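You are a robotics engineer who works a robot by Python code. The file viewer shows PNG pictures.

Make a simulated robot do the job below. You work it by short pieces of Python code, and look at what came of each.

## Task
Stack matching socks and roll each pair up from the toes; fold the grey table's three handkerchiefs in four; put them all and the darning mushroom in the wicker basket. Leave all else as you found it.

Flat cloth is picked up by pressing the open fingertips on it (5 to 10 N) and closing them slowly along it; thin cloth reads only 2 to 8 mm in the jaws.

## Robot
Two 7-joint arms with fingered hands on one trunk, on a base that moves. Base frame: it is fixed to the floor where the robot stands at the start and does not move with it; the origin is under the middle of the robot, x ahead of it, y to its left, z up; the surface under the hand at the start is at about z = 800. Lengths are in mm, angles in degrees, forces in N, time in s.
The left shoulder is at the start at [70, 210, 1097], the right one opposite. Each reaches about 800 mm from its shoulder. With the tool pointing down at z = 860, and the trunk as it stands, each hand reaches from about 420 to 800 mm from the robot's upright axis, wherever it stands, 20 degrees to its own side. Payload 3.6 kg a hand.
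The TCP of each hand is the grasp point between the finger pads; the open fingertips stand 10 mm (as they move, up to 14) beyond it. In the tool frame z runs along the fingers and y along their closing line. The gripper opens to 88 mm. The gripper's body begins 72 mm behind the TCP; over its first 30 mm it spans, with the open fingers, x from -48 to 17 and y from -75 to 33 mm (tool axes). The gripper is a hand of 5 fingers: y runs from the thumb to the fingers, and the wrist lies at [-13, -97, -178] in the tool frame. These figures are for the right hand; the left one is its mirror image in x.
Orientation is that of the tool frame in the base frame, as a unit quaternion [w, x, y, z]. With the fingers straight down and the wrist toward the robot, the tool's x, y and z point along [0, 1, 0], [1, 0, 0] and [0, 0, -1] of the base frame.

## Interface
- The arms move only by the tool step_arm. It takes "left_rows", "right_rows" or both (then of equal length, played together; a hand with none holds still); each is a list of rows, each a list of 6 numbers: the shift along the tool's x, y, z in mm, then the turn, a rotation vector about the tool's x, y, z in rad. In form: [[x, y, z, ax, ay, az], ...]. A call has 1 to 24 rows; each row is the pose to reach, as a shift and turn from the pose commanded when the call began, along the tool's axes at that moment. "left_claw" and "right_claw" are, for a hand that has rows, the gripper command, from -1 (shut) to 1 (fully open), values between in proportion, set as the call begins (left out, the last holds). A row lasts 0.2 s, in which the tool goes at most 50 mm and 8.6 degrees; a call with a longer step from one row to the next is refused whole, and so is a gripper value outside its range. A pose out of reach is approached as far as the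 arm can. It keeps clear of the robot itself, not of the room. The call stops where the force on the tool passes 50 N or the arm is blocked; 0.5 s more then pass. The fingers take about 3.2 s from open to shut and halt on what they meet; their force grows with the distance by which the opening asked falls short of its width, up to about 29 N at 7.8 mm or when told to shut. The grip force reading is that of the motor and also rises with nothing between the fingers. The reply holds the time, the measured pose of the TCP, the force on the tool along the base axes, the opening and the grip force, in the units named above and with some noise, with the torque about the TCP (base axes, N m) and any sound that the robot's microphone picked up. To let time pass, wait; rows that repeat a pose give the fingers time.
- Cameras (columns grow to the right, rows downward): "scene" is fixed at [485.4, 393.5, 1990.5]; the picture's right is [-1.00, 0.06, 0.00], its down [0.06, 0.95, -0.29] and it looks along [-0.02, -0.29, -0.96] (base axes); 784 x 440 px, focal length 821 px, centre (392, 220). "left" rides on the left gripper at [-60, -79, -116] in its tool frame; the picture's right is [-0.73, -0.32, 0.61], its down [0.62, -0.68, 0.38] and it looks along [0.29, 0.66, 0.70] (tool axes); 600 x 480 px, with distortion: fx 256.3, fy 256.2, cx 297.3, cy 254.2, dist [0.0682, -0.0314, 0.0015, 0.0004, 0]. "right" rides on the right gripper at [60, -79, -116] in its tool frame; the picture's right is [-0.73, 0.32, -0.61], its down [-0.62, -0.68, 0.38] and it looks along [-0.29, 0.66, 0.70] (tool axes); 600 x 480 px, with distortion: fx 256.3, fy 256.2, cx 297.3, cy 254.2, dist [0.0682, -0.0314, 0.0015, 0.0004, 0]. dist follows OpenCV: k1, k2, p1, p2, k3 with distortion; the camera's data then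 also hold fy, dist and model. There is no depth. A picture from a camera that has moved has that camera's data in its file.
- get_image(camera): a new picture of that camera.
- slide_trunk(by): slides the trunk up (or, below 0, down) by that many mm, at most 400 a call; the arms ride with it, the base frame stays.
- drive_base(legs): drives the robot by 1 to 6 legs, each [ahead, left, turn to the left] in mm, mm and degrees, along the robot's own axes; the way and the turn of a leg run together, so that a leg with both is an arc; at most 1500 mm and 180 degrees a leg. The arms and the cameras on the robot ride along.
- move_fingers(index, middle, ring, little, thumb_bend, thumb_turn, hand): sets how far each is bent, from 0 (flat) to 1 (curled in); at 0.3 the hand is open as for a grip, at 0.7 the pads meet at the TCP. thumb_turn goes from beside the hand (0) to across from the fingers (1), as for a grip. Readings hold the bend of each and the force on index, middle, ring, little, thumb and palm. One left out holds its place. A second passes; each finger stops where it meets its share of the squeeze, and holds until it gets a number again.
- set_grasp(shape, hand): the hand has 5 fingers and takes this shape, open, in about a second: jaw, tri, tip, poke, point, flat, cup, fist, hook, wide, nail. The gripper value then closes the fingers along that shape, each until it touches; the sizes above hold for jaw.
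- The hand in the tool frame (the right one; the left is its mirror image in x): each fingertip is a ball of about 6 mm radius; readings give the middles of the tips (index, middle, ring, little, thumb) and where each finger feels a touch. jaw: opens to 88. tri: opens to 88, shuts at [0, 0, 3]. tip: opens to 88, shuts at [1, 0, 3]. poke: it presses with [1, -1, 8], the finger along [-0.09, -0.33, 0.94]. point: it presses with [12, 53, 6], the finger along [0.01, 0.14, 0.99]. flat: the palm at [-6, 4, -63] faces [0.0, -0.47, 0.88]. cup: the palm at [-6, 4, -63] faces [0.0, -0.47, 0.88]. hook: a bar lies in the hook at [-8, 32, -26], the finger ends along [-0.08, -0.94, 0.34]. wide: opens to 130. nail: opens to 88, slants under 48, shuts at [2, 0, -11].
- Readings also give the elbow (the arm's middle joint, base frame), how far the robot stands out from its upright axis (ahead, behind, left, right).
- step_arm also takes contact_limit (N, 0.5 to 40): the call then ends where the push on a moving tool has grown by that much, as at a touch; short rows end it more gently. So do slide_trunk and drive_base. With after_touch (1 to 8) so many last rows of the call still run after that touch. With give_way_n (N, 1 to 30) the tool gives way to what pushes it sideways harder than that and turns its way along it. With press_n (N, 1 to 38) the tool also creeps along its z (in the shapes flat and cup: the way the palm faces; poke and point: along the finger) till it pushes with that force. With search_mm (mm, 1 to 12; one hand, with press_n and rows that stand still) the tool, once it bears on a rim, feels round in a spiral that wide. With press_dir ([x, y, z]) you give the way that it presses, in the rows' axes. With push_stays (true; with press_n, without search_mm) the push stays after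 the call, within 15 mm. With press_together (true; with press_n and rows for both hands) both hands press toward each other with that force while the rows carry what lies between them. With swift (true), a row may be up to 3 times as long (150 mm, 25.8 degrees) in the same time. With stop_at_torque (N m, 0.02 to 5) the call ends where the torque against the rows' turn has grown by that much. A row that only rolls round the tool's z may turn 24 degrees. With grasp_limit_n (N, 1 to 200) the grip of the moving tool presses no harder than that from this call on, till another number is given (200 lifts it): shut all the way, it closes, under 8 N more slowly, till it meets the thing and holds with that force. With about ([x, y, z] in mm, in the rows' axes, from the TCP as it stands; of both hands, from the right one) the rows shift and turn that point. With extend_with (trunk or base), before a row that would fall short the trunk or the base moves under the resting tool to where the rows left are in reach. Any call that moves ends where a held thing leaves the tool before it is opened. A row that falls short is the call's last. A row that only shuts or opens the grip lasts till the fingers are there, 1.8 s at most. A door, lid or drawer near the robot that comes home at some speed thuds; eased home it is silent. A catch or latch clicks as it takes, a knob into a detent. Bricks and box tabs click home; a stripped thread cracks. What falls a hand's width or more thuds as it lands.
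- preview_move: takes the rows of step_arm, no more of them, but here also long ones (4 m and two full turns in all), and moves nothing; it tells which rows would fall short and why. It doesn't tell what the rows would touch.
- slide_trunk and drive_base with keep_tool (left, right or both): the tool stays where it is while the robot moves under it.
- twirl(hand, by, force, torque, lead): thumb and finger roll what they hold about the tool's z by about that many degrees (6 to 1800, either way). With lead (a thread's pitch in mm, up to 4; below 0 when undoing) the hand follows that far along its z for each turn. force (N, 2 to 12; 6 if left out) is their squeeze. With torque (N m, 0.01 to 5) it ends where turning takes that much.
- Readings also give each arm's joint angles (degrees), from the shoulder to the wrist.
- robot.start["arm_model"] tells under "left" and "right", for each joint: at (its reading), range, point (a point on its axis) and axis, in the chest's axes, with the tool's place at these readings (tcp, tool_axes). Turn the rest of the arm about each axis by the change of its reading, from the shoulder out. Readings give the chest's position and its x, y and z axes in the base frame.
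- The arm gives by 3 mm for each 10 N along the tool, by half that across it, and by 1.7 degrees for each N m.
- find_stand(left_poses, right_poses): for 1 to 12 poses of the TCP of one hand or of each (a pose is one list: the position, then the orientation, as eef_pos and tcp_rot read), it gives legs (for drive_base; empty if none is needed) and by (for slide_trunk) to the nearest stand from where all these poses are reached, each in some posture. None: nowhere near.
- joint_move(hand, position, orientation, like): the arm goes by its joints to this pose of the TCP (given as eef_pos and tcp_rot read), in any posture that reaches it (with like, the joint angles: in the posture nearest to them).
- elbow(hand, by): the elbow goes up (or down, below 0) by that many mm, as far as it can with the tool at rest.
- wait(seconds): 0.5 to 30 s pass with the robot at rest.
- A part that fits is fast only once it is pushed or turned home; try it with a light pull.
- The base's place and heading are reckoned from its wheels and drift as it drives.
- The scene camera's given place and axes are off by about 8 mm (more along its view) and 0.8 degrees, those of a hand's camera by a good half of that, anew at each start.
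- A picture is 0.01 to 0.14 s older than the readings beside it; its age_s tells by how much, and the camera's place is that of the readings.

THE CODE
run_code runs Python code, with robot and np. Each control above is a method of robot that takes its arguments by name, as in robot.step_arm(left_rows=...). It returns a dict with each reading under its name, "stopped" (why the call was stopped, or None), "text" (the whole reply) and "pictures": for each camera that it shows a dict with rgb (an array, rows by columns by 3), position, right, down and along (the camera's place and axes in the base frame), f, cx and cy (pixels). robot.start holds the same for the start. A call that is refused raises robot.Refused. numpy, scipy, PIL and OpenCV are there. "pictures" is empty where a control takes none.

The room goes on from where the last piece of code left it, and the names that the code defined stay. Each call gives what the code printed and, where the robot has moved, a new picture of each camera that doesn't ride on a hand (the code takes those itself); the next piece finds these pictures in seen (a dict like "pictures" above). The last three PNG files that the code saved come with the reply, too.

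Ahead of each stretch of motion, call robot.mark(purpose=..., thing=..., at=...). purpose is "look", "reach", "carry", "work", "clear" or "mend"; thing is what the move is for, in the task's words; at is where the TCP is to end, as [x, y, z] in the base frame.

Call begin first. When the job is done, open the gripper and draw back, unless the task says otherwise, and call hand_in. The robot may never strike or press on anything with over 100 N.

Request:
begin()

```text
The code runs in /workdir/runs/start0.
time_s: 0.0
left_eef_pos: [344.1, 340.3, 1039.9]
left_tcp_rot: [0.0, 0.707, 0.707, -0.001]
left_force: [0.0, 0.0, 0.0]
left_wrist_torque: [0.0, 0.0, 0.0]
left_finger_gap: 87.8
left_finger_force: 0.0
left_shape: jaw
left_bend: [0.3, 0.3, 0.3, 0.3, 0.3, 0.97]
left_finger forces: [0.0, 0.0, 0.0, 0.0, 0.0, 0.1]
left_fingertips: [[-4.2, 49.3, 1.8], [9.0, 49.9, 3.8], [22.3, 50.1, 0.1], [36.5, 48.0, -15.8], [-0.1, -50.6, 1.6]]
left_joint angles: [47.1, 120.0, -27.9, 140.7, 98.4, -57.6, 38.2]
left_elbow: [-16.0, 483.0, 1212.0]
right_eef_pos: [506.4, -82.0, 997.1]
right_tcp_rot: [-0.001, 0.707, 0.707, -0.001]
right_force: [0.0, 0.0, 0.0]
right_wrist_torque: [0.0, 0.0, 0.0]
right_finger_gap: 87.8
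right_finger_force: 0.1
right_shape: jaw
right_bend: [0.3, 0.3, 0.3, 0.3, 0.3, 0.97]
right_finger forces: [0.0, 0.1, 0.0, 0.0, 0.1, 0.0]
right_fingertips: [[4.5, 48.7, 1.8], [-8.7, 50.1, 3.7], [-22.9, 50.0, 0.3], [-35.1, 47.3, -15.4], [0.6, -49.5, 1.0]]
right_joint angles: [122.1, 34.8, -111.8, 116.3, 74.8, -70.0, 85.0]
right_elbow: [302.0, -363.0, 1230.0]
trunk travel left (down, up): [-633.0, 307.0]
robot x, y, heading: [-2.5, 2.9, 0.1]
stands out: [570.0, 270.0, 560.0, 430.0]
chest position: [1.9, 0.9, 1097.0]
chest axes: [[1.0, 0.0, -0.0018], [0.0, 1.0, -0.0008], [0.0018, 0.0008, 1.0]]
at 0 s; pictures: scene
```

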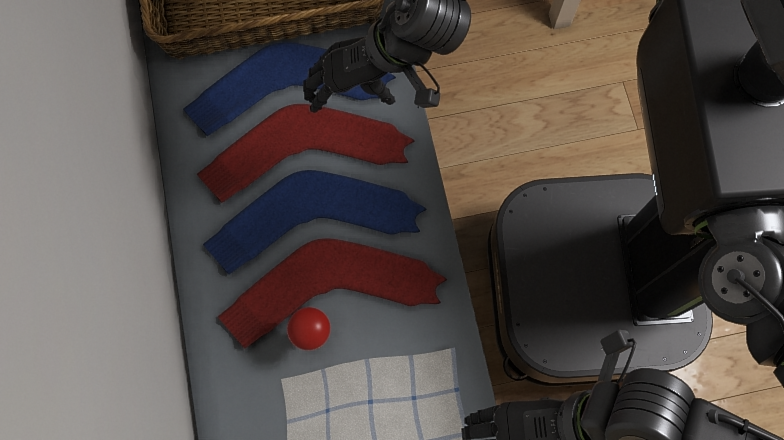

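```python
from PIL import Image
import json
print(robot.start.keys())
for k,v in robot.start.items():
    if k not in('pictures','text'): print(k,v)
def save(p,name,s=1):
    im=Image.fromarray(p['rgb'])
    if s!=1: im=im.resize((int(im.width*s),int(im.height*s)),Image.LANCZOS)
    im.save(name)
P={}
for c in ['scene','left','right']:
    r=robot.get_image(camera=c)
    P[c]=r['pictures'][c]
    print({k:v for k,v in P[c].items() if k!='rgb'})
    save(P[c],c+'.png',2)
```

```text
dict_keys(['stopped', 'text', 'time_s', 'left_eef_pos', 'left_tcp_rot', 'left_force', 'left_wrist_torque', 'left_finger_gap', 'left_finger_force', 'left_shape', 'left_bend', 'left_finger forces', 'left_fingertips', 'left_joint angles', 'left_elbow', 'right_eef_pos', 'right_tcp_rot', 'right_force', 'right_wrist_torque', 'right_finger_gap', 'right_finger_force', 'right_shape', 'right_bend', 'right_finger forces', 'right_fingertips', 'right_joint angles', 'right_elbow', 'trunk travel left (down, up)', 'robot x, y, heading', 'stands out', 'chest position', 'chest axes', 'pictures', 'arm_model'])
stopped None
time_s 0.0
left_eef_pos [344.1, 340.3, 1039.9]
left_tcp_rot [0.0, 0.707, 0.707, -0.001]
left_force [0.0, 0.0, 0.0]
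left_wrist_torque [0.0, 0.0, 0.0]
left_finger_gap 87.8
left_finger_force 0.0
left_shape jaw
left_bend [0.3, 0.3, 0.3, 0.3, 0.3, 0.97]
left_finger forces [0.0, 0.0, 0.0, 0.0, 0.0, 0.1]
left_fingertips [[-4.2, 49.3, 1.8], [9.0, 49.9, 3.8], [22.3, 50.1, 0.1], [36.5, 48.0, -15.8], [-0.1, -50.6, 1.6]]
left_joint angles [47.1, 120.0, -27.9, 140.7, 98.4, -57.6, 38.2]
left_elbow [-16.0, 483.0, 1212.0]
right_eef_pos [506.4, -82.0, 997.1]
right_tcp_rot [-0.001, 0.707, 0.707, -0.001]
right_force [0.0, 0.0, 0.0]
right_wrist_torque [0.0, 0.0, 0.0]
right_finger_gap 87.8
right_finger_force 0.1
right_shape jaw
right_bend [0.3, 0.3, 0.3, 0.3, 0.3, 0.97]
right_finger forces [0.0, 0.1, 0.0, 0.0, 0.1, 0.0]
right_fingertips [[4.5, 48.7, 1.8], [-8.7, 50.1, 3.7], [-22.9, 50.0, 0.3], [-35.1, 47.3, -15.4], [0.6, -49.5, 1.0]]
right_joint angles [122.1, 34.8, -111.8, 116.3, 74.8, -70.0, 85.0]
right_elbow [302.0, -363.0, 1230.0]
trunk travel left (down, up) [-633.0, 307.0]
robot x, y, heading [-2.5, 2.9, 0.1]
stands out [570.0, 270.0, 560.0, 430.0]
chest position [1.9, 0.9, 1097.0]
chest axes [[1.0, 0.0, -0.0018], [0.0, 1.0, -0.0008], [0.0018, 0.0008, 1.0]]
arm_model {'left': {'at': [47.12, 120.05, -27.93, 140.73, 98.38, -57.61, 38.2], 'range': [[-66.0, 170.0], [-23.0, 147.0], [-147.0, 147.0], [2.0, 144.0], [-164.0, 164.0], [-81.0, 81.0], [-172.0, 172.0]], 'point': [[68.1, 141.4, 0.4], [68.1, 209.4, 0.4], [34.3, 289.0, 31.8], [-18.5, 481.7, 115.8], [74.4, 454.3, 128.0], [243.3, 351.0, 122.5], [276.4, 351.0, 78.6]], 'axis': [[0.0, -1.0, -0.0008], [0.6792, -0.0006, 0.734], [0.3675, -0.8653, -0.3408], [0.2432, 0.4431, -0.8629], [-0.8527, 0.5216, 0.0275], [-0.4928, -0.7859, -0.3735], [-0.603, -0.001, 0.7977]], 'slides': [False, False, False, False, False, False, False], 'tcp': [340.4, 338.6, -55.2], 'tool_axes':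 [[-0.0007, 1.0, 0.0007], [1.0, 0.0007, 0.0015], [0.0015, 0.0007, -1.0]]}, 'right': {'at': [122.1, 34.78, -111.84, 116.27, 74.78, -69.97, 85.0], 'range': [[-66.0, 170.0], [-23.0, 147.0], [-147.0, 147.0], [2.0, 144.0], [-164.0, 164.0], [-81.0, 81.0], [-172.0, 172.0]], 'point': [[68.1, -143.3, 0.1], [68.1, -211.2, 0.1], [132.0, -263.7, 40.3], [300.1, -364.1, 133.3], [351.9, -281.9, 123.6], [405.7, -96.5, 79.6], [438.9, -96.4, 35.7]], 'axis': [[0.0, -1.0, -0.0008], [0.5329, 0.0007, -0.8461], [0.695, -0.5708, 0.4373], [-0.3151, 0.3048, 0.8988], [0.2719, 0.9363, -0.2222], [0.7946, -0.0882, 0.6007], [0.6031, 0.0013, -0.7977]], 'slides': [False, False, False, False, False, False, False], 'tcp': [502.9, -83.6, -98.1], 'tool_axes': [[0.0, 1.0, 0.0016], [1.0, -0.0001, 0.0016], [0.0016, 0.0016, -1.0]]}}
{'position': array([ 485.4,  393.5, 1990.5]), 'right': array([-0.9983,  0.0579,  0.    ]), 'down': array([ 0.0553,  0.9541, -0.2942]), 'along': array([-0.017 , -0.2937, -0.9557]), 'f': 821.1, 'cx': 392.0, 'cy': 220.0, 'age_s': 0.087}
{'position': array([ 265.8,  280.9, 1156.8]), 'right': array([-0.3239, -0.7278, -0.6045]), 'down': array([-0.6831,  0.622 , -0.3828]), 'along': array([ 0.6546,  0.2889, -0.6986]), 'f': 256.3, 'cx': 297.3, 'cy': 254.2, 'fy': 256.2, 'dist': array([ 0.0682, -0.0314,  0.0015,  0.0004,  0.    ]), 'model': 'radial', 'age_s': 0.081}
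{'position': array([ 428. ,  -22.6, 1114.1]), 'right': array([ 0.3247, -0.7251,  0.6073]), 'down': array([-0.6822, -0.6243, -0.3807]), 'along': array([ 0.6551, -0.2906, -0.6974]), 'f': 256.3, 'cx': 297.3, 'cy': 254.2, 'fy': 256.2, 'dist': array([ 0.0682, -0.0314,  0.0015,  0.0004,  0.    ]), 'model': 'radial', 'age_s': 0.102}
at 0 s; pictures: scene.png, left.png, right.png
```

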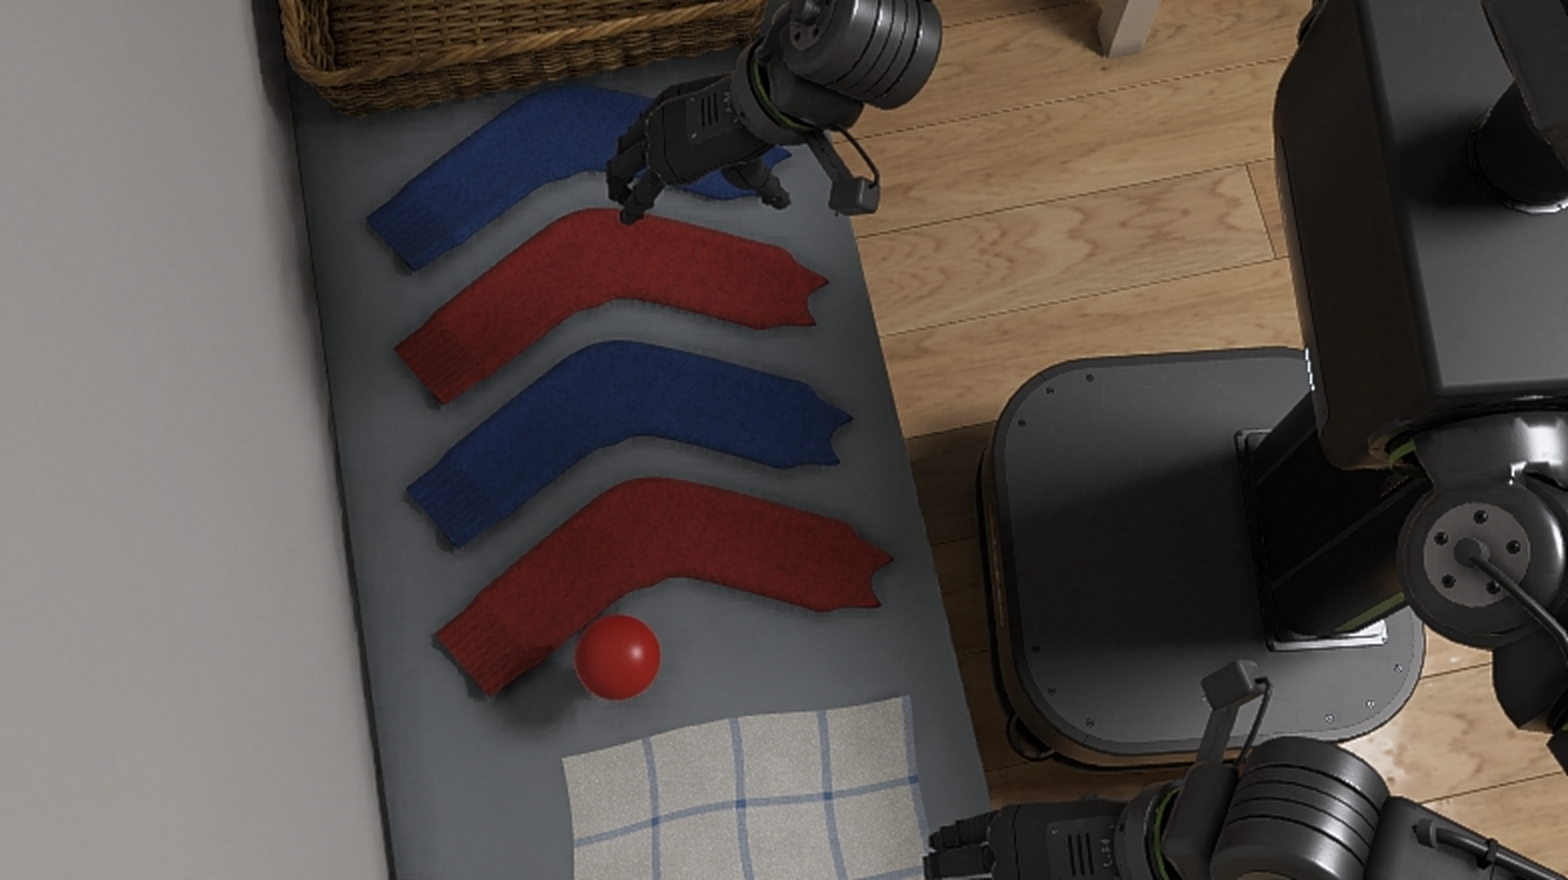

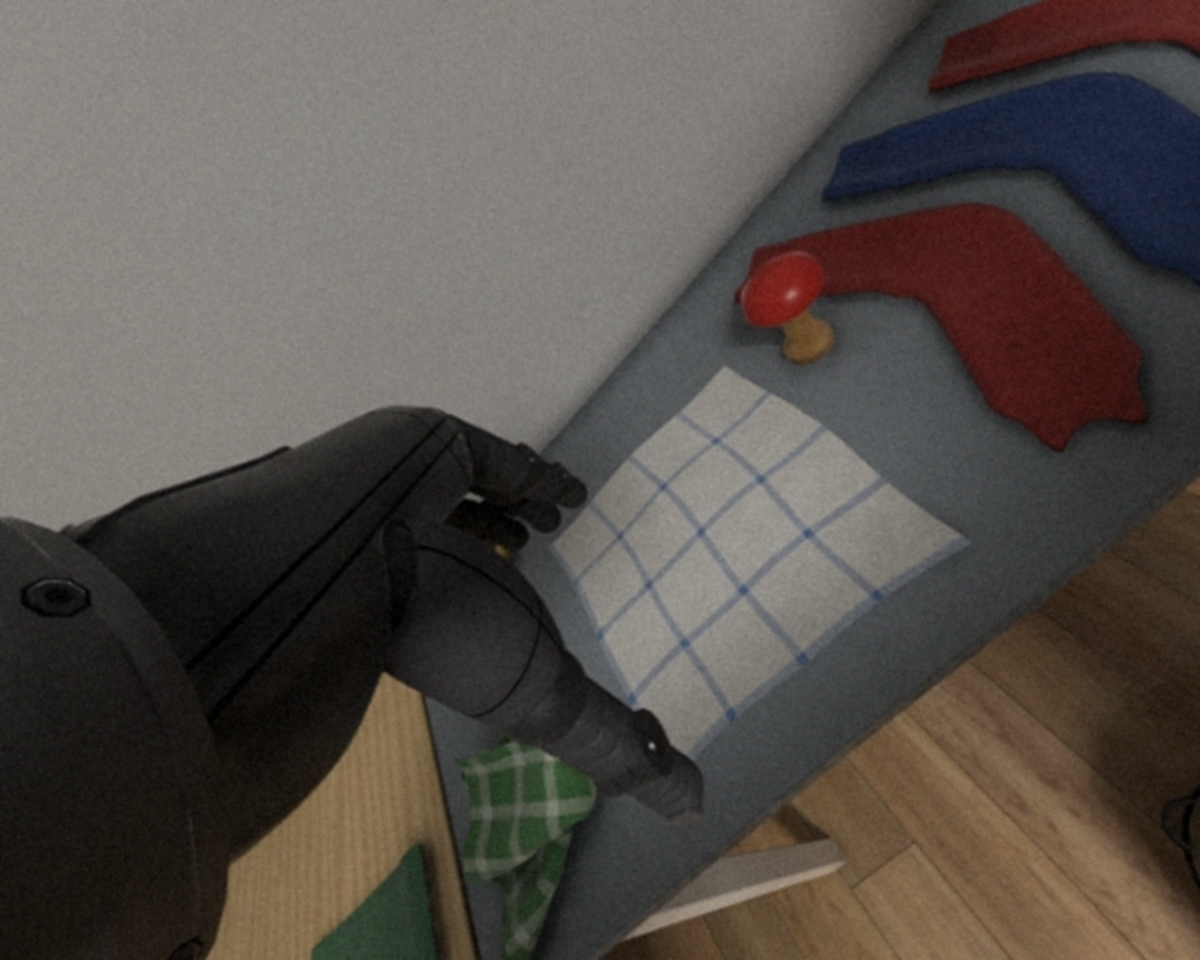

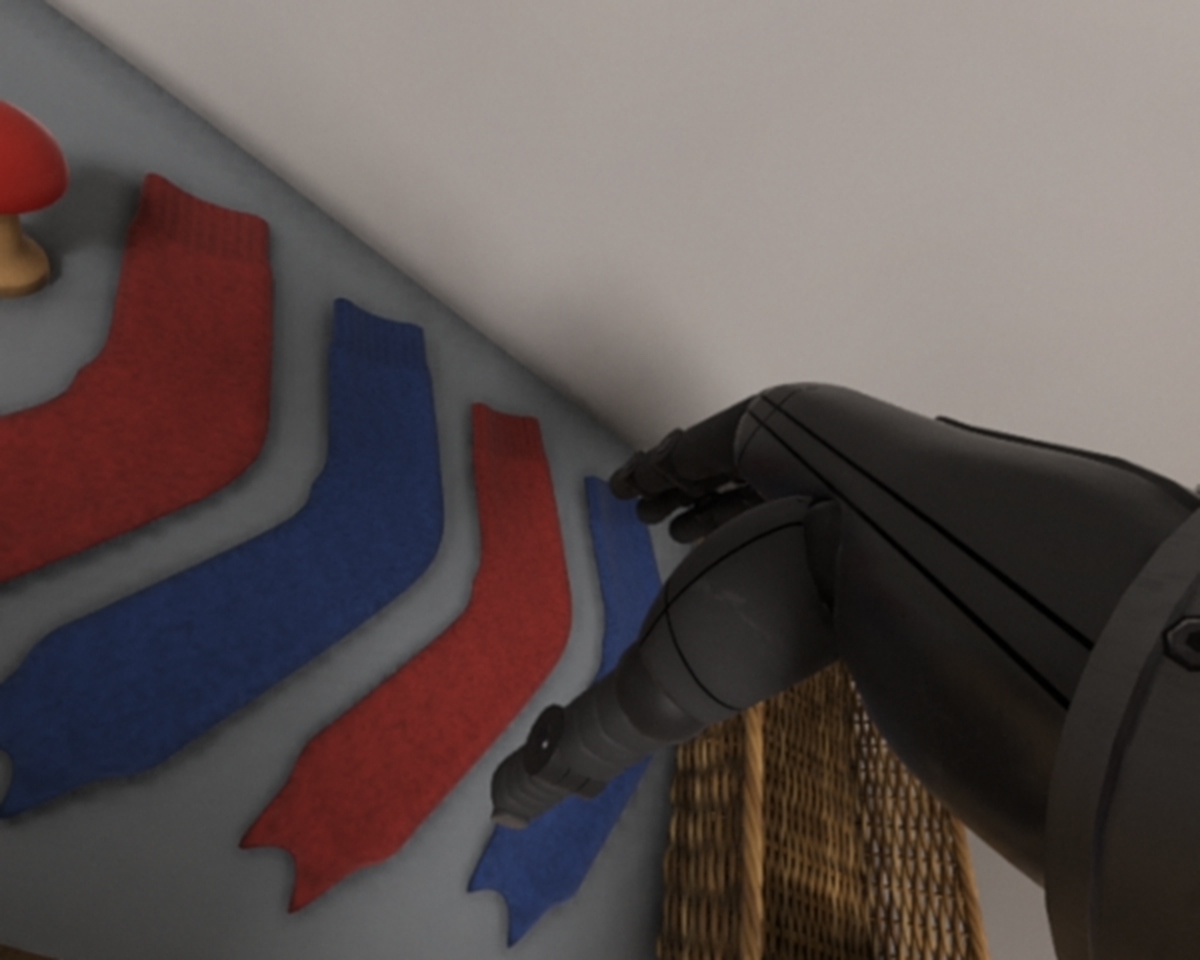

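```python
import cv2
from scipy.spatial.transform import Rotation as Rot
def ray(p,u,v):
    if 'dist' in p:
        K=np.array([[p['f'],0,p['cx']],[0,p['fy'],p['cy']],[0,0,1]])
        x,y=cv2.undistortPoints(np.array([[[u,v]]],float),K,np.array(p['dist']))[0,0]
    else:
        x,y=(u-p['cx'])/p['f'],(v-p['cy'])/p['f']
    d=np.array(p['along'])+x*np.array(p['right'])+y*np.array(p['down'])
    return np.array(p['position']),d/np.linalg.norm(d)
def onz(p,u,v,z=800):
    o,d=ray(p,u,v); return o+d*(z-o[2])/d[2]
def proj(p,X):
    X=np.asarray(X,float); D=X-np.array(p['position'])
    zc=D@np.array(p['along']); x=D@np.array(p['right'])/zc; y=D@np.array(p['down'])/zc
    if 'dist' in p:
        k1,k2,p1,p2,k3=p['dist']; r2=x*x+y*y
        bad=r2>2.6
        k=1+k1*r2+k2*r2*r2+k3*r2**3
        x,y=x*k+2*p1*x*y+p2*(r2+2*x*x), y*k+p1*(r2+2*y*y)+2*p2*x*y
        u=p['f']*x+p['cx']; v=p['fy']*y+p['cy']
        u=np.where(bad|(zc<=0),-1e4,u)
    else:
        u=p['f']*x+p['cx']; v=p['f']*y+p['cy']
    return np.stack([u,v],-1)
def tri(obs):
    A=np.zeros((3,3));b=np.zeros(3);rs=[]
    for p,u,v in obs:
        o,d=ray(p,u,v); M=np.eye(3)-np.outer(d,d); A+=M;b+=M@o;rs.append((o,M))
    X=np.linalg.solve(A,b)
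    return X,[round(float(np.linalg.norm(M@(X-o))),1) for o,M in rs]
def top(p,xr=(250,900),yr=(-500,900),z=800,s=1.0,grid=50,name=None,gain=1.0):
    # image: up = +x, left = +y
    xs=np.arange(xr[1],xr[0],-1/s); ys=np.arange(yr[1],yr[0],-1/s)
    Y,X=np.meshgrid(ys,xs)
    uv=proj(p,np.stack([X,Y,np.full_like(X,z)],-1)).astype(np.float32)
    im=cv2.remap(p['rgb'],uv[...,0],uv[...,1],cv2.INTER_CUBIC)
    if gain!=1: im=np.clip(im.astype(float)*gain,0,255).astype(np.uint8)
    im=np.ascontiguousarray(im)
    if grid:
        ov=im.copy()
        for x in range(int(np.ceil(xr[0]/grid)*grid),int(xr[1])+1,grid):
            r=int(round((xr[1]-x)*s)); cv2.line(ov,(0,r),(im.shape[1],r),(255,255,0),1)
        for y in range(int(np.ceil(yr[0]/grid)*grid),int(yr[1])+1,grid):
            c=int(round((yr[1]-y)*s)); cv2.line(ov,(c,0),(c,im.shape[0]),(255,255,0),1)
        im=cv2.addWeighted(ov,0.25,im,0.75,0)
        for x in range(int(np.ceil(xr[0]/grid)*grid),int(xr[1])+1,grid):
            r=int(round((xr[1]-x)*s)); cv2.putText(im,str(x),(2,r-2),0,0.4,(255,255,0),1)
        for y in range(int(np.ceil(yr[0]/grid)*grid),int(yr[1])+1,grid):
            c=int(round((yr[1]-y)*s)); cv2.putText(im,str(y),(c+2,12),0,0.4,(255,255,0),1)
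    if name: Image.fromarray(im).save(name)
    return im
for c in P: top(P[c],name='t_'+c+'.png',gain=1.4)
S,L,R=P['scene'],P['left'],P['right']
print(tri([(S,893/2,558/2),(L,1145/2,420/2)]))
print(tri([(S,879/2,606/2),(L,1060/2,450/2)]))
print(tri([(S,563/2,758/2),(L,726/2,367/2)]))
print(tri([(S,909/2,696/2),(L,970/2,543/2)]))
print(tri([(S,828/2,281/2),(R,292/2,911/2)]))
print(tri([(S,815/2,324/2),(R,241/2,846/2)]))
print(tri([(S,435/2,637/2),(R,267/2,222/2),(L,756/2,249/2)]))
print(tri([(S,407/2,491/2),(R,422/2,326/2),(L,841/2,147/2)]))
print(tri([(S,456/2,547/2),(R,337/2,299/2),(L,824/2,199/2)]))
print('mush',tri([(S,618/2,657/2),(L,783/2,289/2)]))
```

```text
(array([388.24310699, 123.01357145, 803.35235072]), [1.7, 1.7])
(array([401.00799228, 156.8511044 , 799.01886463]), [2.3, 2.3])
(array([637.2718345 , 251.76300323, 790.68123088]), [3.4, 3.4])
(array([384.59452424, 223.7176096 , 795.46946185]), [2.1, 2.1])
(array([ 418.25330471, -114.88990267,  763.95585225]), [2.2, 2.2])
(array([431.60480946, -74.74597231, 773.32819463]), [2.1, 2.1])
(array([727.60748368, 158.74270424, 798.32814536]), [4.3, 0.4, 4.5])
(array([748.89750789,  47.53427834, 800.59049214]), [3.8, 1.2, 3.3])
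(array([711.21146751,  93.69098243, 801.00449897]), [3.3, 1.7, 4.5])
mush (array([588.49558351, 192.57890743, 861.2701155 ]), [3.9, 3.9])
at 0 s; pictures: t_scene.png, t_left.png, t_right.png
```

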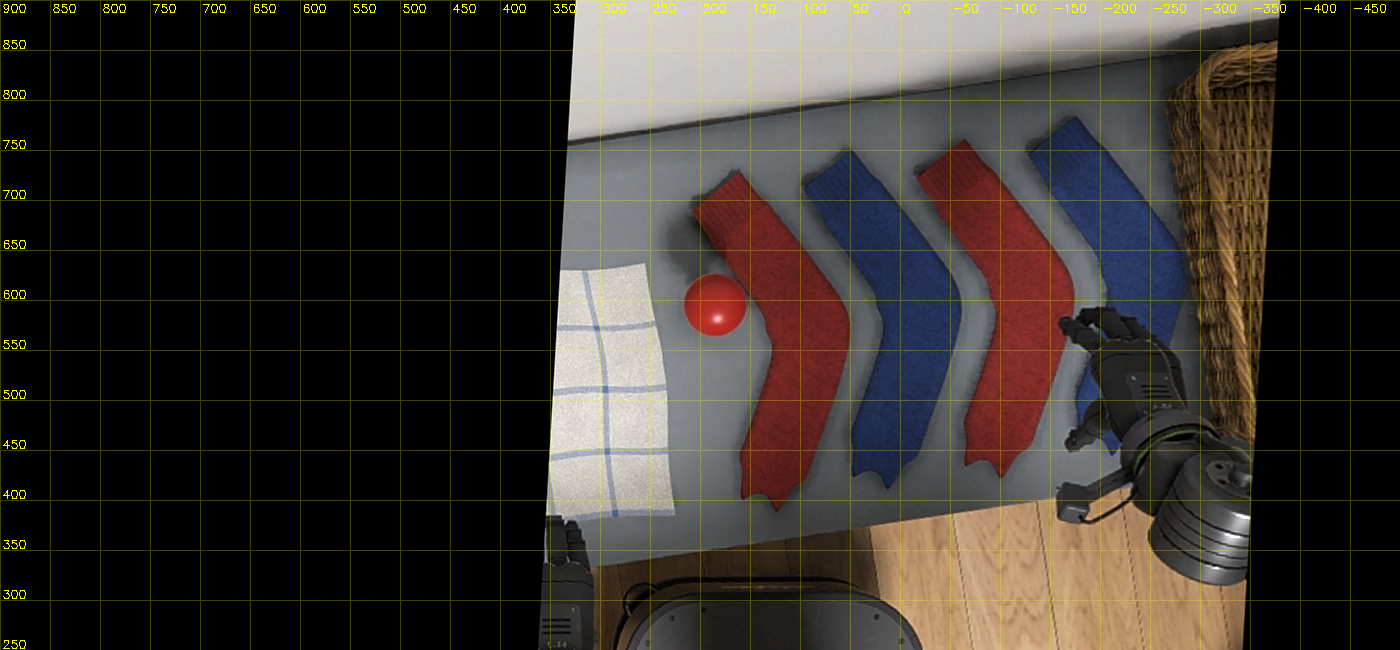

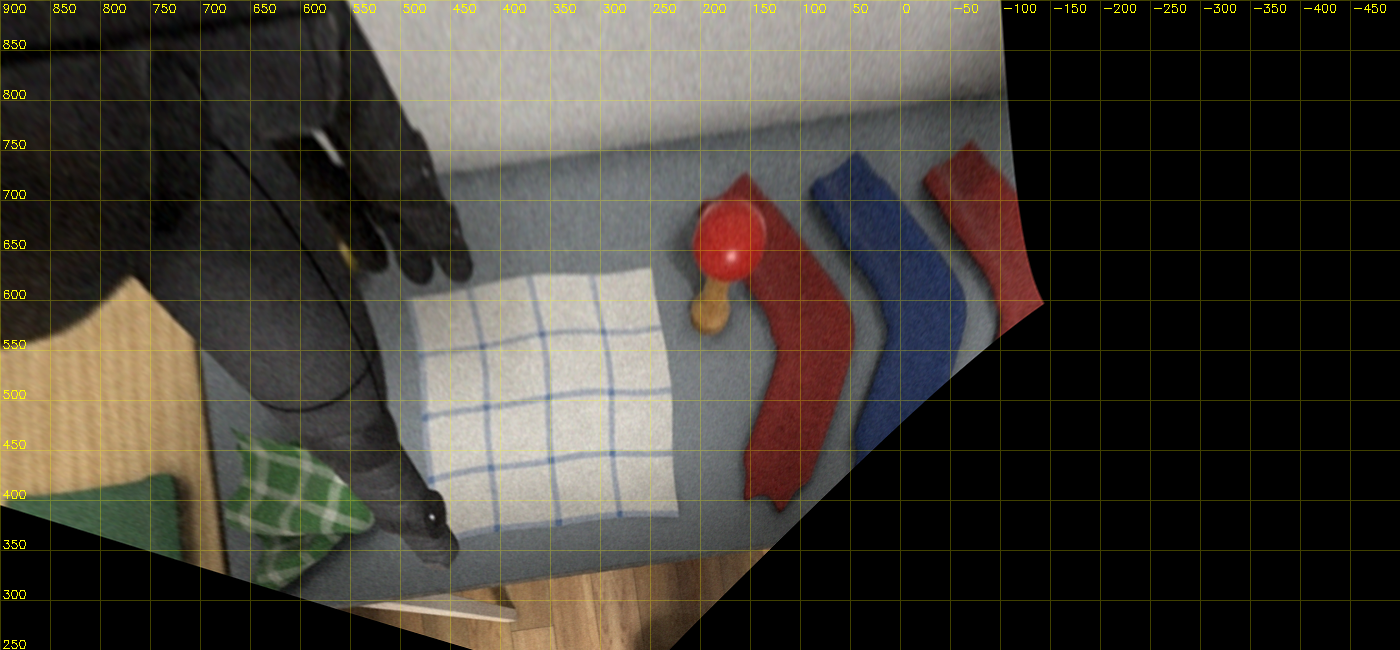

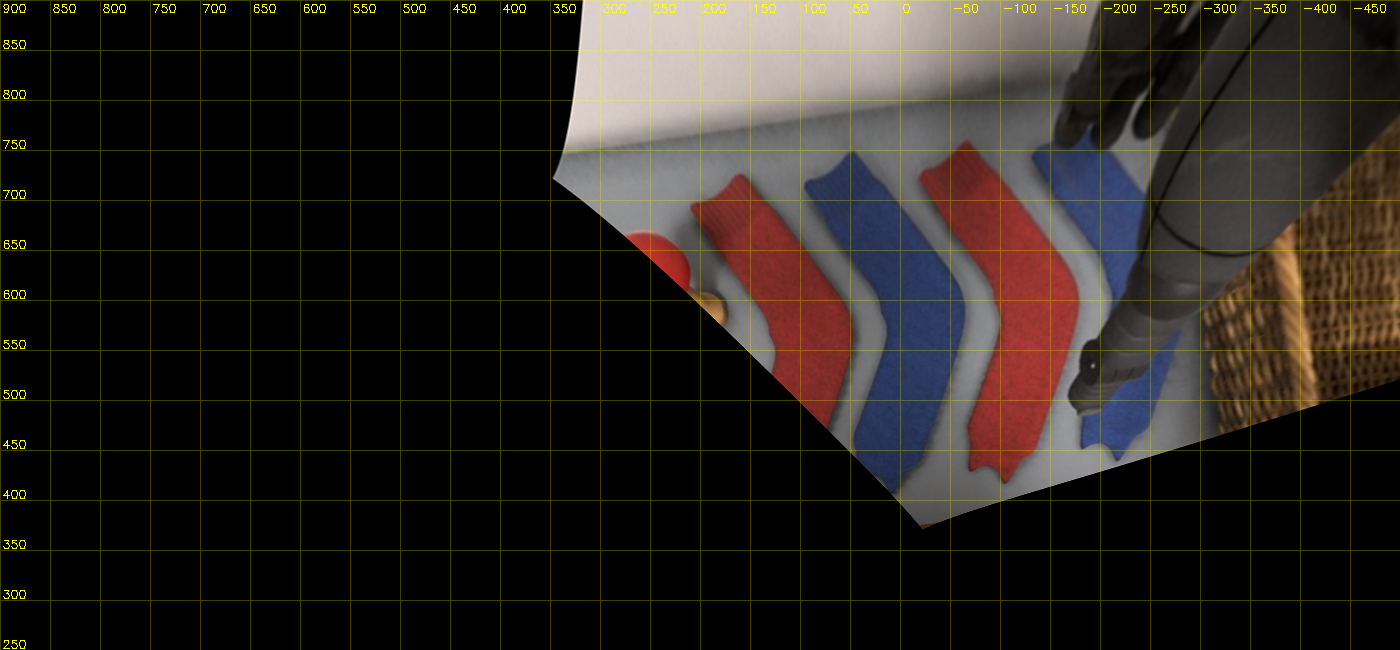

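```python
top(S,xr=(350,850),yr=(-350,300),s=2.2,name='a.png',gain=1.5,z=802)
Image.fromarray(np.clip(R['rgb'][60:480,0:340].astype(float)*1.6,0,255).astype(np.uint8)).resize((340*3,420*3),Image.LANCZOS).save('b.png')
Image.fromarray(np.clip(L['rgb'][200:480,120:420].astype(float)*1.8,0,255).astype(np.uint8)).resize((300*4,280*4),Image.LANCZOS).save('c.png')
print([a for a in dir(robot) if not a.startswith('_')])
```

```text
['Refused', 'start']
at 0 s; pictures: a.png, b.png, c.png
```

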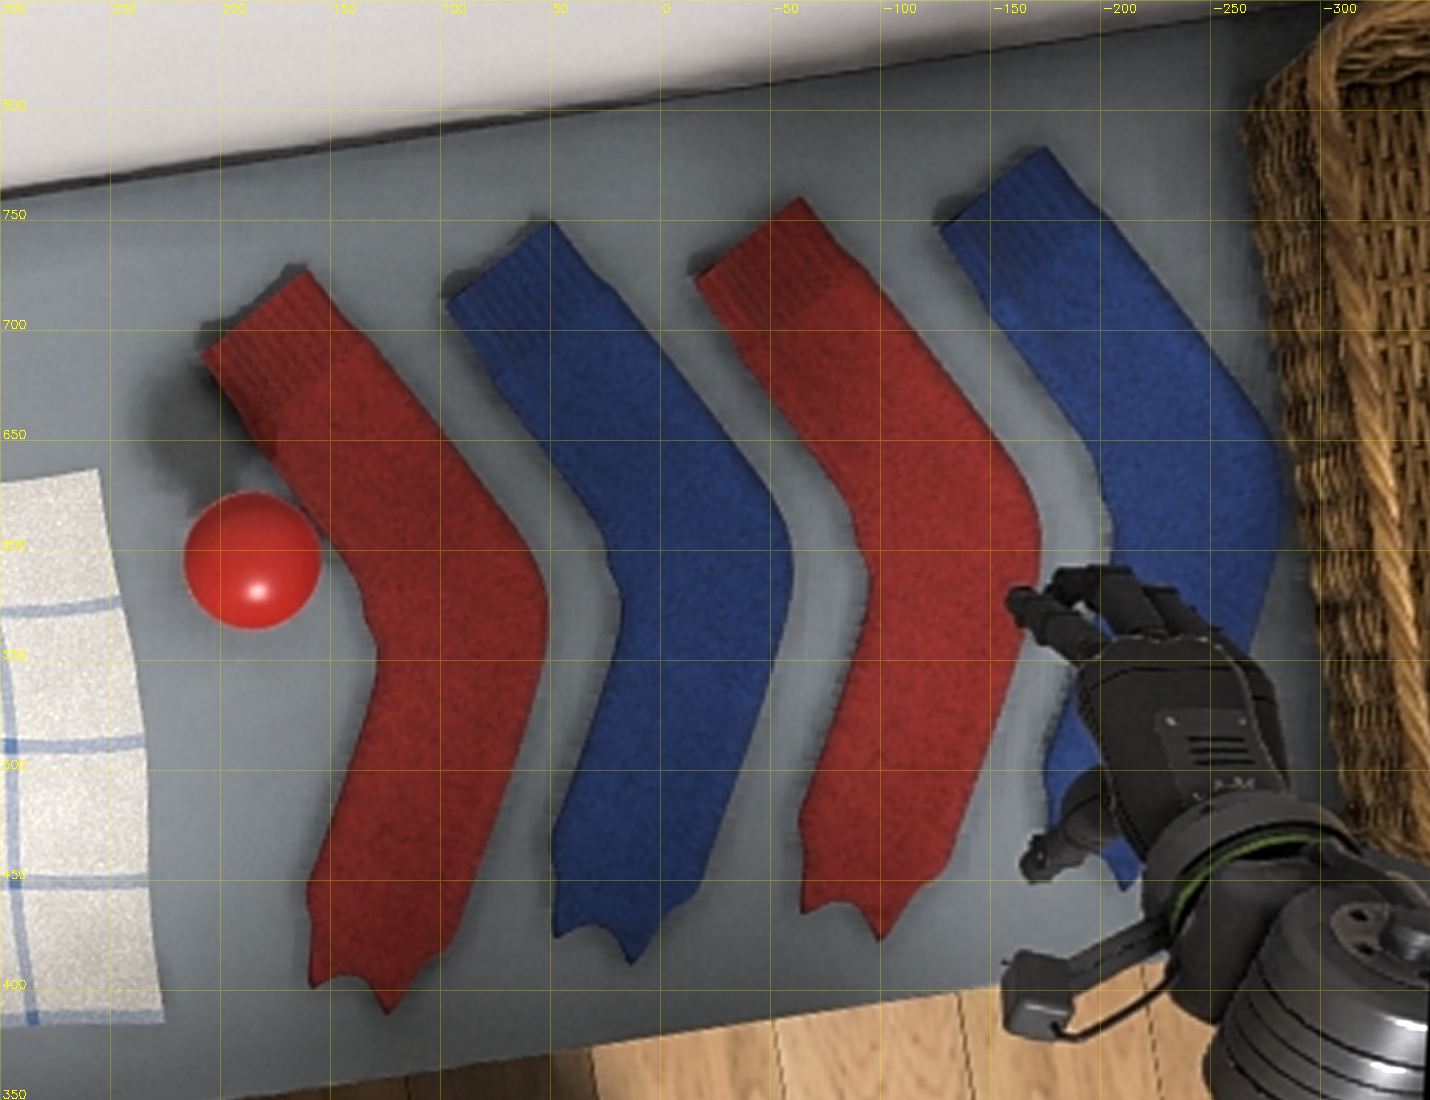

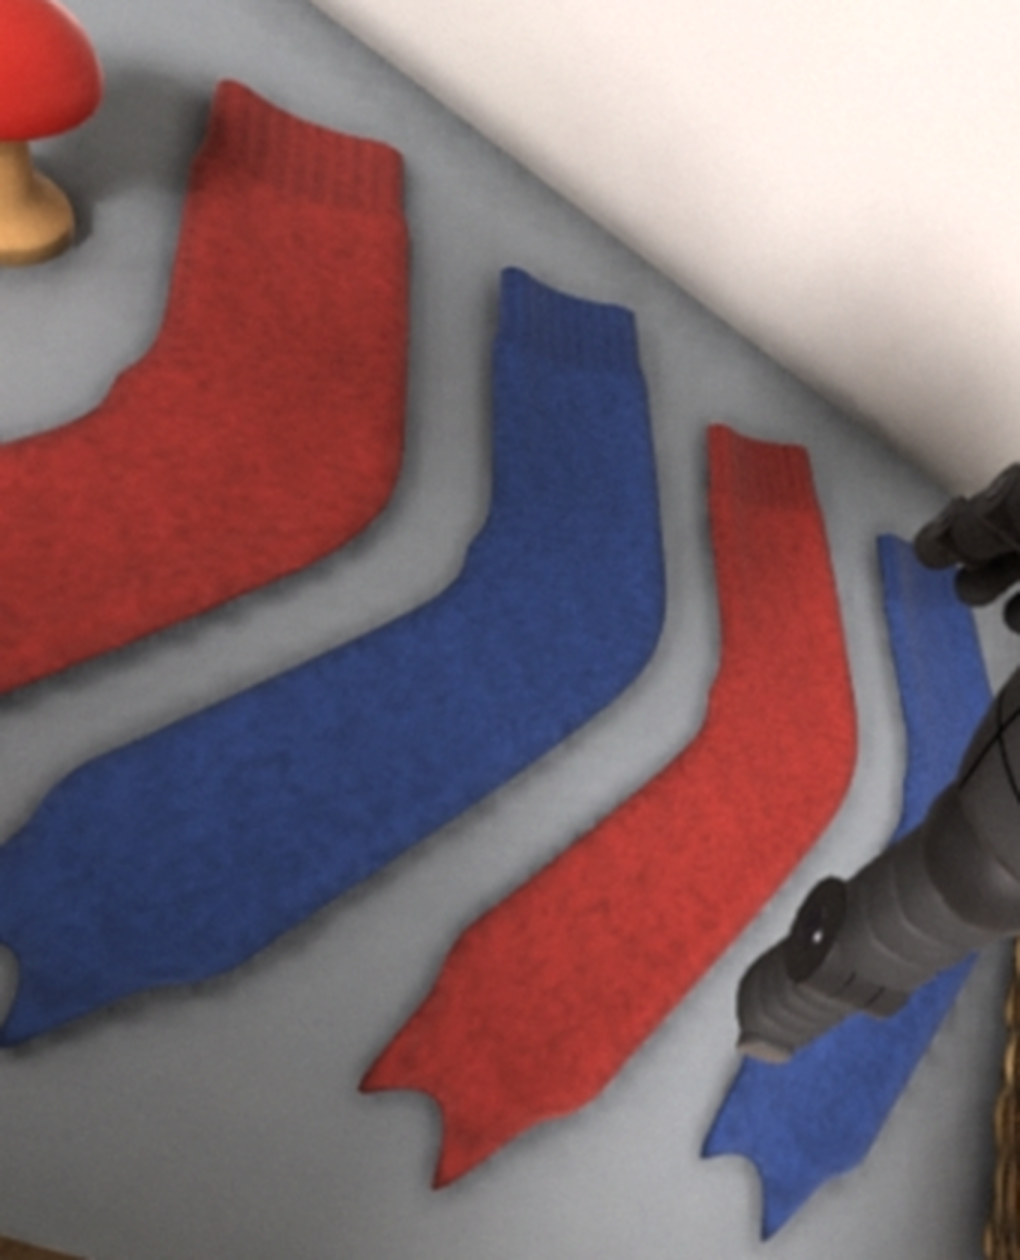

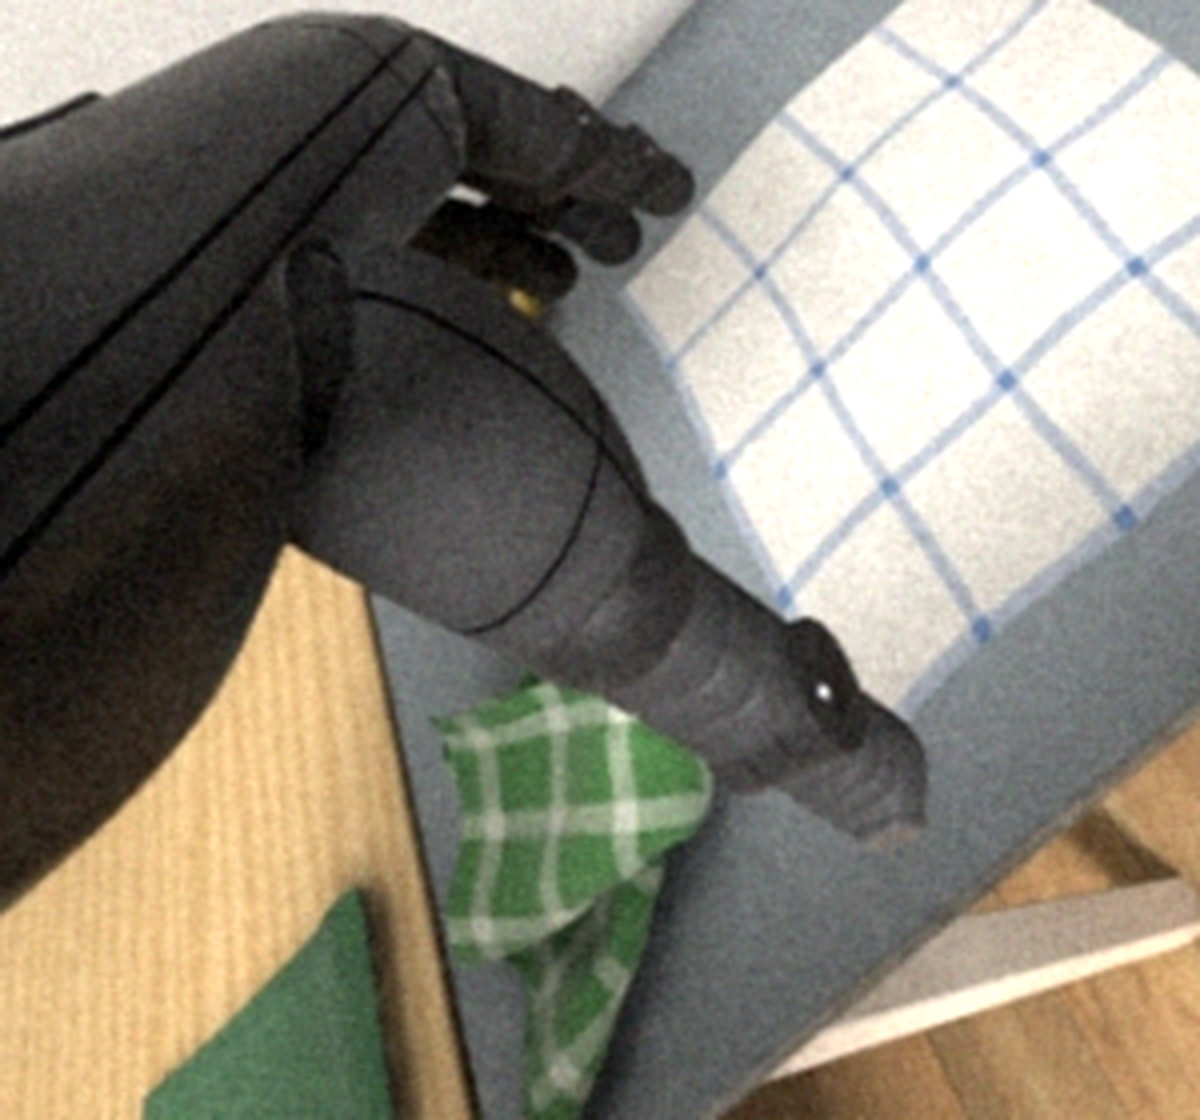

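```python
from scipy.spatial.transform import Slerp
from scipy.optimize import least_squares
R0=np.array([[0,1,0],[1,0,0],[0,0,-1]],float).T
def ori(yaw=0,pitch=0,roll=0):
    # yaw: heading of thumb->fingers; pitch>0: hand tips forward about tool x; roll about tool y
    return Rot.from_euler('z',yaw,degrees=True).as_matrix()@R0@Rot.from_euler('x',pitch,degrees=True).as_matrix()@Rot.from_euler('y',roll,degrees=True).as_matrix()
def q2R(q): return Rot.from_quat([q[1],q[2],q[3],q[0]]).as_matrix()
def R2q(M):
    q=Rot.from_matrix(M).as_quat(); return [float(q[3]),float(q[0]),float(q[1]),float(q[2])]
def ypr(M):
    # inverse of ori
    a=Rot.from_matrix(M@R0.T).as_euler('ZYX',degrees=True); return np.round(a,1)
last=robot.start
def pose(h,r=None):
    r=r or last
    return np.array(r[h+'_eef_pos'],float),q2R(r[h+'_tcp_rot'])
CMD={h:pose(h) for h in('left','right')}
AM=robot.start['arm_model']
def fk(h,q,r=None,chest=None):
    r=r or last; m=AM[h]
    Rc=np.array(r['chest axes']).T; pc=np.array(r['chest position']) if chest is None else np.array(chest)
    T=np.eye(3);t=np.zeros(3);pts=[]
    for i in range(7):
        p=np.array(m['point'][i]);a=np.array(m['axis'][i]);a=a/np.linalg.norm(a)
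        pts.append(Rc@(T@p+t)+pc)
        Ri=Rot.from_rotvec(a*np.radians(q[i]-m['at'][i])).as_matrix()
        t=T@(p-Ri@p)+t; T=T@Ri
    return Rc@(T@np.array(m['tcp'])+t)+pc, Rc@T@np.array(m['tool_axes']).T, np.array(pts)
def ik(h,p,M,q0=None,chest=None,n=1,w=0.02):
    rg=np.array(AM[h]['range']); q0=np.array(last[h+'_joint angles'] if q0 is None else q0,float)
    best=None
    rng=np.random.default_rng(0)
    for k in range(n):
        s=np.clip(q0,rg[:,0]+1.1,rg[:,1]-1.1) if k==0 else rng.uniform(rg[:,0]+2,rg[:,1]-2)
        def f(q):
            a,b,_=fk(h,q,chest=chest)
            return np.r_[a-p,Rot.from_matrix(b@M.T).as_rotvec()*200,w*(q-q0)]
        o=least_squares(f,s,bounds=(rg[:,0]+1,rg[:,1]-1),max_nfev=60)
        e=np.linalg.norm(o.fun[:6])
        if best is None or o.cost<best[2]: best=(o.x,e,o.cost)
    return np.round(best[0],1),round(best[1],1)
def interp(start,wps,vmax=45,amax=8.0,n=None):
    # piecewise straight through waypoints; returns list of poses
    out=[];p0,M0=start
    for k,(p1,M1) in enumerate(wps):
        p1=np.array(p1,float)
        ang=np.degrees(Rot.from_matrix(M0.T@M1).magnitude())
        m=n[k] if n else max(1,int(np.ceil(max(np.linalg.norm(p1-p0)/vmax,ang/amax))))
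        sl=Slerp([0,1],Rot.from_matrix([M0,M1]))
        for i in range(1,m+1): out.append((p0+(p1-p0)*i/m,sl(i/m).as_matrix()))
        p0,M0=p1,M1
    return out
def nsteps(start,wps,vmax=45,amax=8.0):
    o=[];p0,M0=start
    for p1,M1 in wps:
        p1=np.array(p1,float);ang=np.degrees(Rot.from_matrix(M0.T@M1).magnitude())
        o.append(max(1,int(np.ceil(max(np.linalg.norm(p1-p0)/vmax,ang/amax)))));p0,M0=p1,M1
    return o
def torows(start,poses):
    p0,M0=start
    return [[float(x) for x in np.r_[M0.T@(np.array(p)-p0),Rot.from_matrix(M0.T@M).as_rotvec()]] for p,M in poses]
def show(r=None,hs=('left','right'),full=False):
    r=r or last
    print('t',r['time_s'],'stopped',r['stopped'])
    for h in hs:
        p,M=pose(h,r)
        print(' ',h,p,'ypr',ypr(M),'F',r[h+'_force'],'gap',r[h+'_finger_gap'],'gf',r[h+'_finger_force'],'ff',r[h+'_finger forces'],'q',np.round(r[h+'_joint angles']).astype(int).tolist())
        if full: print('    tips',r[h+'_fingertips'],'bend',r[h+'_bend'],'elbow',r[h+'_elbow'])
def sync(hs=('left','right')):
    for h in hs: CMD[h]=pose(h)
def play(left=None,right=None,lc=None,rc=None,quiet=True,**kw):
    # lists of absolute poses
    global last
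    n=max(len(left or []),len(right or []))
    seq={'left':left,'right':right}
    for h in seq:
        if seq[h]: seq[h]=list(seq[h])+[seq[h][-1]]*(n-len(seq[h]))
    nch=int(np.ceil(n/24)); b=[int(round(n*i/nch)) for i in range(nch+1)]
    for k in range(nch):
        a=dict(kw)
        for h,c in(('left',lc),('right',rc)):
            if seq[h]:
                a[h+'_rows']=torows(CMD[h],seq[h][b[k]:b[k+1]])
                if c is not None and k==0: a[h+'_claw']=float(c)
        last=robot.step_arm(**a)
        for h in seq:
            if seq[h]:
                tp=seq[h][b[k+1]-1]; mp=pose(h)
                far=np.linalg.norm(mp[0]-tp[0])>6 or Rot.from_matrix(mp[1].T@tp[1]).magnitude()>0.06
                if last['stopped'] or far or 'press_n' in kw or 'give_way_n' in kw: CMD[h]=mp
                else: CMD[h]=(np.array(tp[0],float),tp[1])
                if far and not last['stopped'] and 'press_n' not in kw: print('!! off target',h,mp[0]-tp[0],np.degrees(Rot.from_matrix(mp[1].T@tp[1]).magnitude()))
        if last['stopped']: print('STOP',last['stopped']); break
    if not quiet: print(last['text'])
    return last
def plan(left=None,right=None,vmax=45,amax=8.0):
    if left and right and len(left)==len(right):
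        n=[max(a,b) for a,b in zip(nsteps(CMD['left'],left,vmax,amax),nsteps(CMD['right'],right,vmax,amax))]
        return interp(CMD['left'],left,n=n),interp(CMD['right'],right,n=n)
    return (interp(CMD['left'],left,vmax,amax) if left else None),(interp(CMD['right'],right,vmax,amax) if right else None)
def go(left=None,right=None,vmax=45,amax=8.0,**kw):
    l,r=plan(left,right,vmax,amax); return play(l,r,**kw)
def prev(left=None,right=None):
    a={}
    if left:a['left_rows']=torows(CMD['left'],left)
    if right:a['right_rows']=torows(CMD['right'],right)
    r=robot.preview_move(**a); return r['text']
def claw(mm): return mm/44-1
def pics(cs=('left','right'),s=2,gain=1.5):
    for c in cs:
        P[c]=robot.get_image(camera=c)['pictures'][c]
        im=Image.fromarray(np.clip(P[c]['rgb'].astype(float)*gain,0,255).astype(np.uint8))
        im.resize((int(im.width*s),int(im.height*s)),Image.LANCZOS).save(c+'.png')
for h in('left','right'):
    print(fk(h,last[h+'_joint angles']))
# options
def test(h,p,y,pt=0,chest=None):
    q,e=ik(h,np.array(p,float),ori(y,pt),chest=chest); print(h,p,y,pt,q,e,np.round(fk(h,q,chest=chest)[2][[3,5]]).tolist())
for a in [('left',(680,160,810),-55),('right',(440,130,810),73),('right',(440,130,810),-17),('left',(440,130,810),-17),('right',(680,160,810),35),('left',(712,-67,810),-55),('right',(472,-97,810),73),('left',(735,-175,810),-55),('right',(495,-205,810),73)]: test(*a)
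```

```text
(array([ 342.40787031,  339.2774952 , 1040.99456837]), array([[-2.78172893e-04,  1.00000295e+00, -9.39383812e-06],
       [ 1.00000026e+00,  2.80652637e-04, -1.01235867e-03],
       [-1.01130675e-03, -1.01665096e-05, -1.00000280e+00]]), array([[  70.00072   ,  142.30032   , 1097.1643    ],
       [  70.00070101,  210.30032   , 1097.10990004],
       [  36.31909552,  289.96563188, 1128.47152245],
       [ -16.18079995,  482.80955032, 1212.32940791],
       [  76.72709083,  455.39174205, 1224.42979221],
       [ 245.58132154,  352.02262127, 1218.81973766],
       [ 278.61505917,  351.93351119, 1174.86982003]]))
(array([504.43133961, -82.74616735, 998.20176698]), array([[-8.51028926e-05,  1.00000285e+00, -3.34316860e-04],
       [ 1.00000111e+00, -1.05679763e-05,  9.84984165e-04],
       [ 9.85013484e-04, -3.34168530e-04, -1.00000396e+00]]), array([[  70.00018   , -142.39992   , 1097.09206   ],
       [  70.00018   , -210.29992   , 1097.14638   ],
       [ 133.9570217 , -262.79411678, 1137.26362437],
       [ 302.18836815, -363.18047359, 1230.0410265 ],
       [ 353.93381158, -280.95841389, 1220.23604752],
       [ 407.57620504,  -95.54545262, 1176.09768617],
       [ 440.69127748,  -95.46952155, 1132.1334135 ]]))
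left (680, 160, 810) -55 0 [ 67.6  22.  -57.3  44.   84.1 -62.7 -45.2] 0.1 [[347.0, 303.0, 1000.0], [635.0, 247.0, 987.0]]
right (440, 130, 810) 73 0 [  94.4    8.4 -115.    96.1   76.   -30.    24.6] 0.0 [[377.0, -229.0, 1108.0], [423.0, 34.0, 988.0]]
right (440, 130, 810) -17 0 [  99.6  -14.6 -118.6   90.5   67.5  -80.   128.8] 0.0 [[359.0, -108.0, 1132.0], [344.0, 146.0, 988.0]]
left (440, 130, 810) -17 0 [ 42.8  50.8 -60.7 130.4  32.9 -77.2  53.2] 0.0 [[226.0, 432.0, 950.0], [351.0, 170.0, 988.0]]
right (680, 160, 810) 35 0 [ 77.7 -22.  -90.7  14.3  80.5 -39.4   3.8] 21.3 [[337.0, -68.0, 1039.0], [583.0, 81.0, 984.0]]
left (712, -67, 810) -55 0 [ 74.9 -13.8 -46.6  11.2  65.1 -49.  -42.2] 26.6 [[358.0, 117.0, 1040.0], [631.0, 27.0, 986.0]]
right (472, -97, 810) 73 0 [  86.9   48.3 -106.2  107.4   94.6  -37.3  -19.9] 0.0 [[294.0, -421.0, 1077.0], [456.0, -193.0, 988.0]]
left (735, -175, 810) -55 0 [ 75.3 -21.  -68.   11.1  77.4 -36.1 -30.8] 75.2 [[340.0, 75.0, 1037.0], [597.0, -53.0, 981.0]]
right (495, -205, 810) 73 0 [ 80.2  59.9 -96.8  99.  109.1 -46.6 -46.1] 0.0 [[246.0, -461.0, 1063.0], [479.0, -301.0, 988.0]]
at 0 s; pictures: none, as the robot has not moved
```

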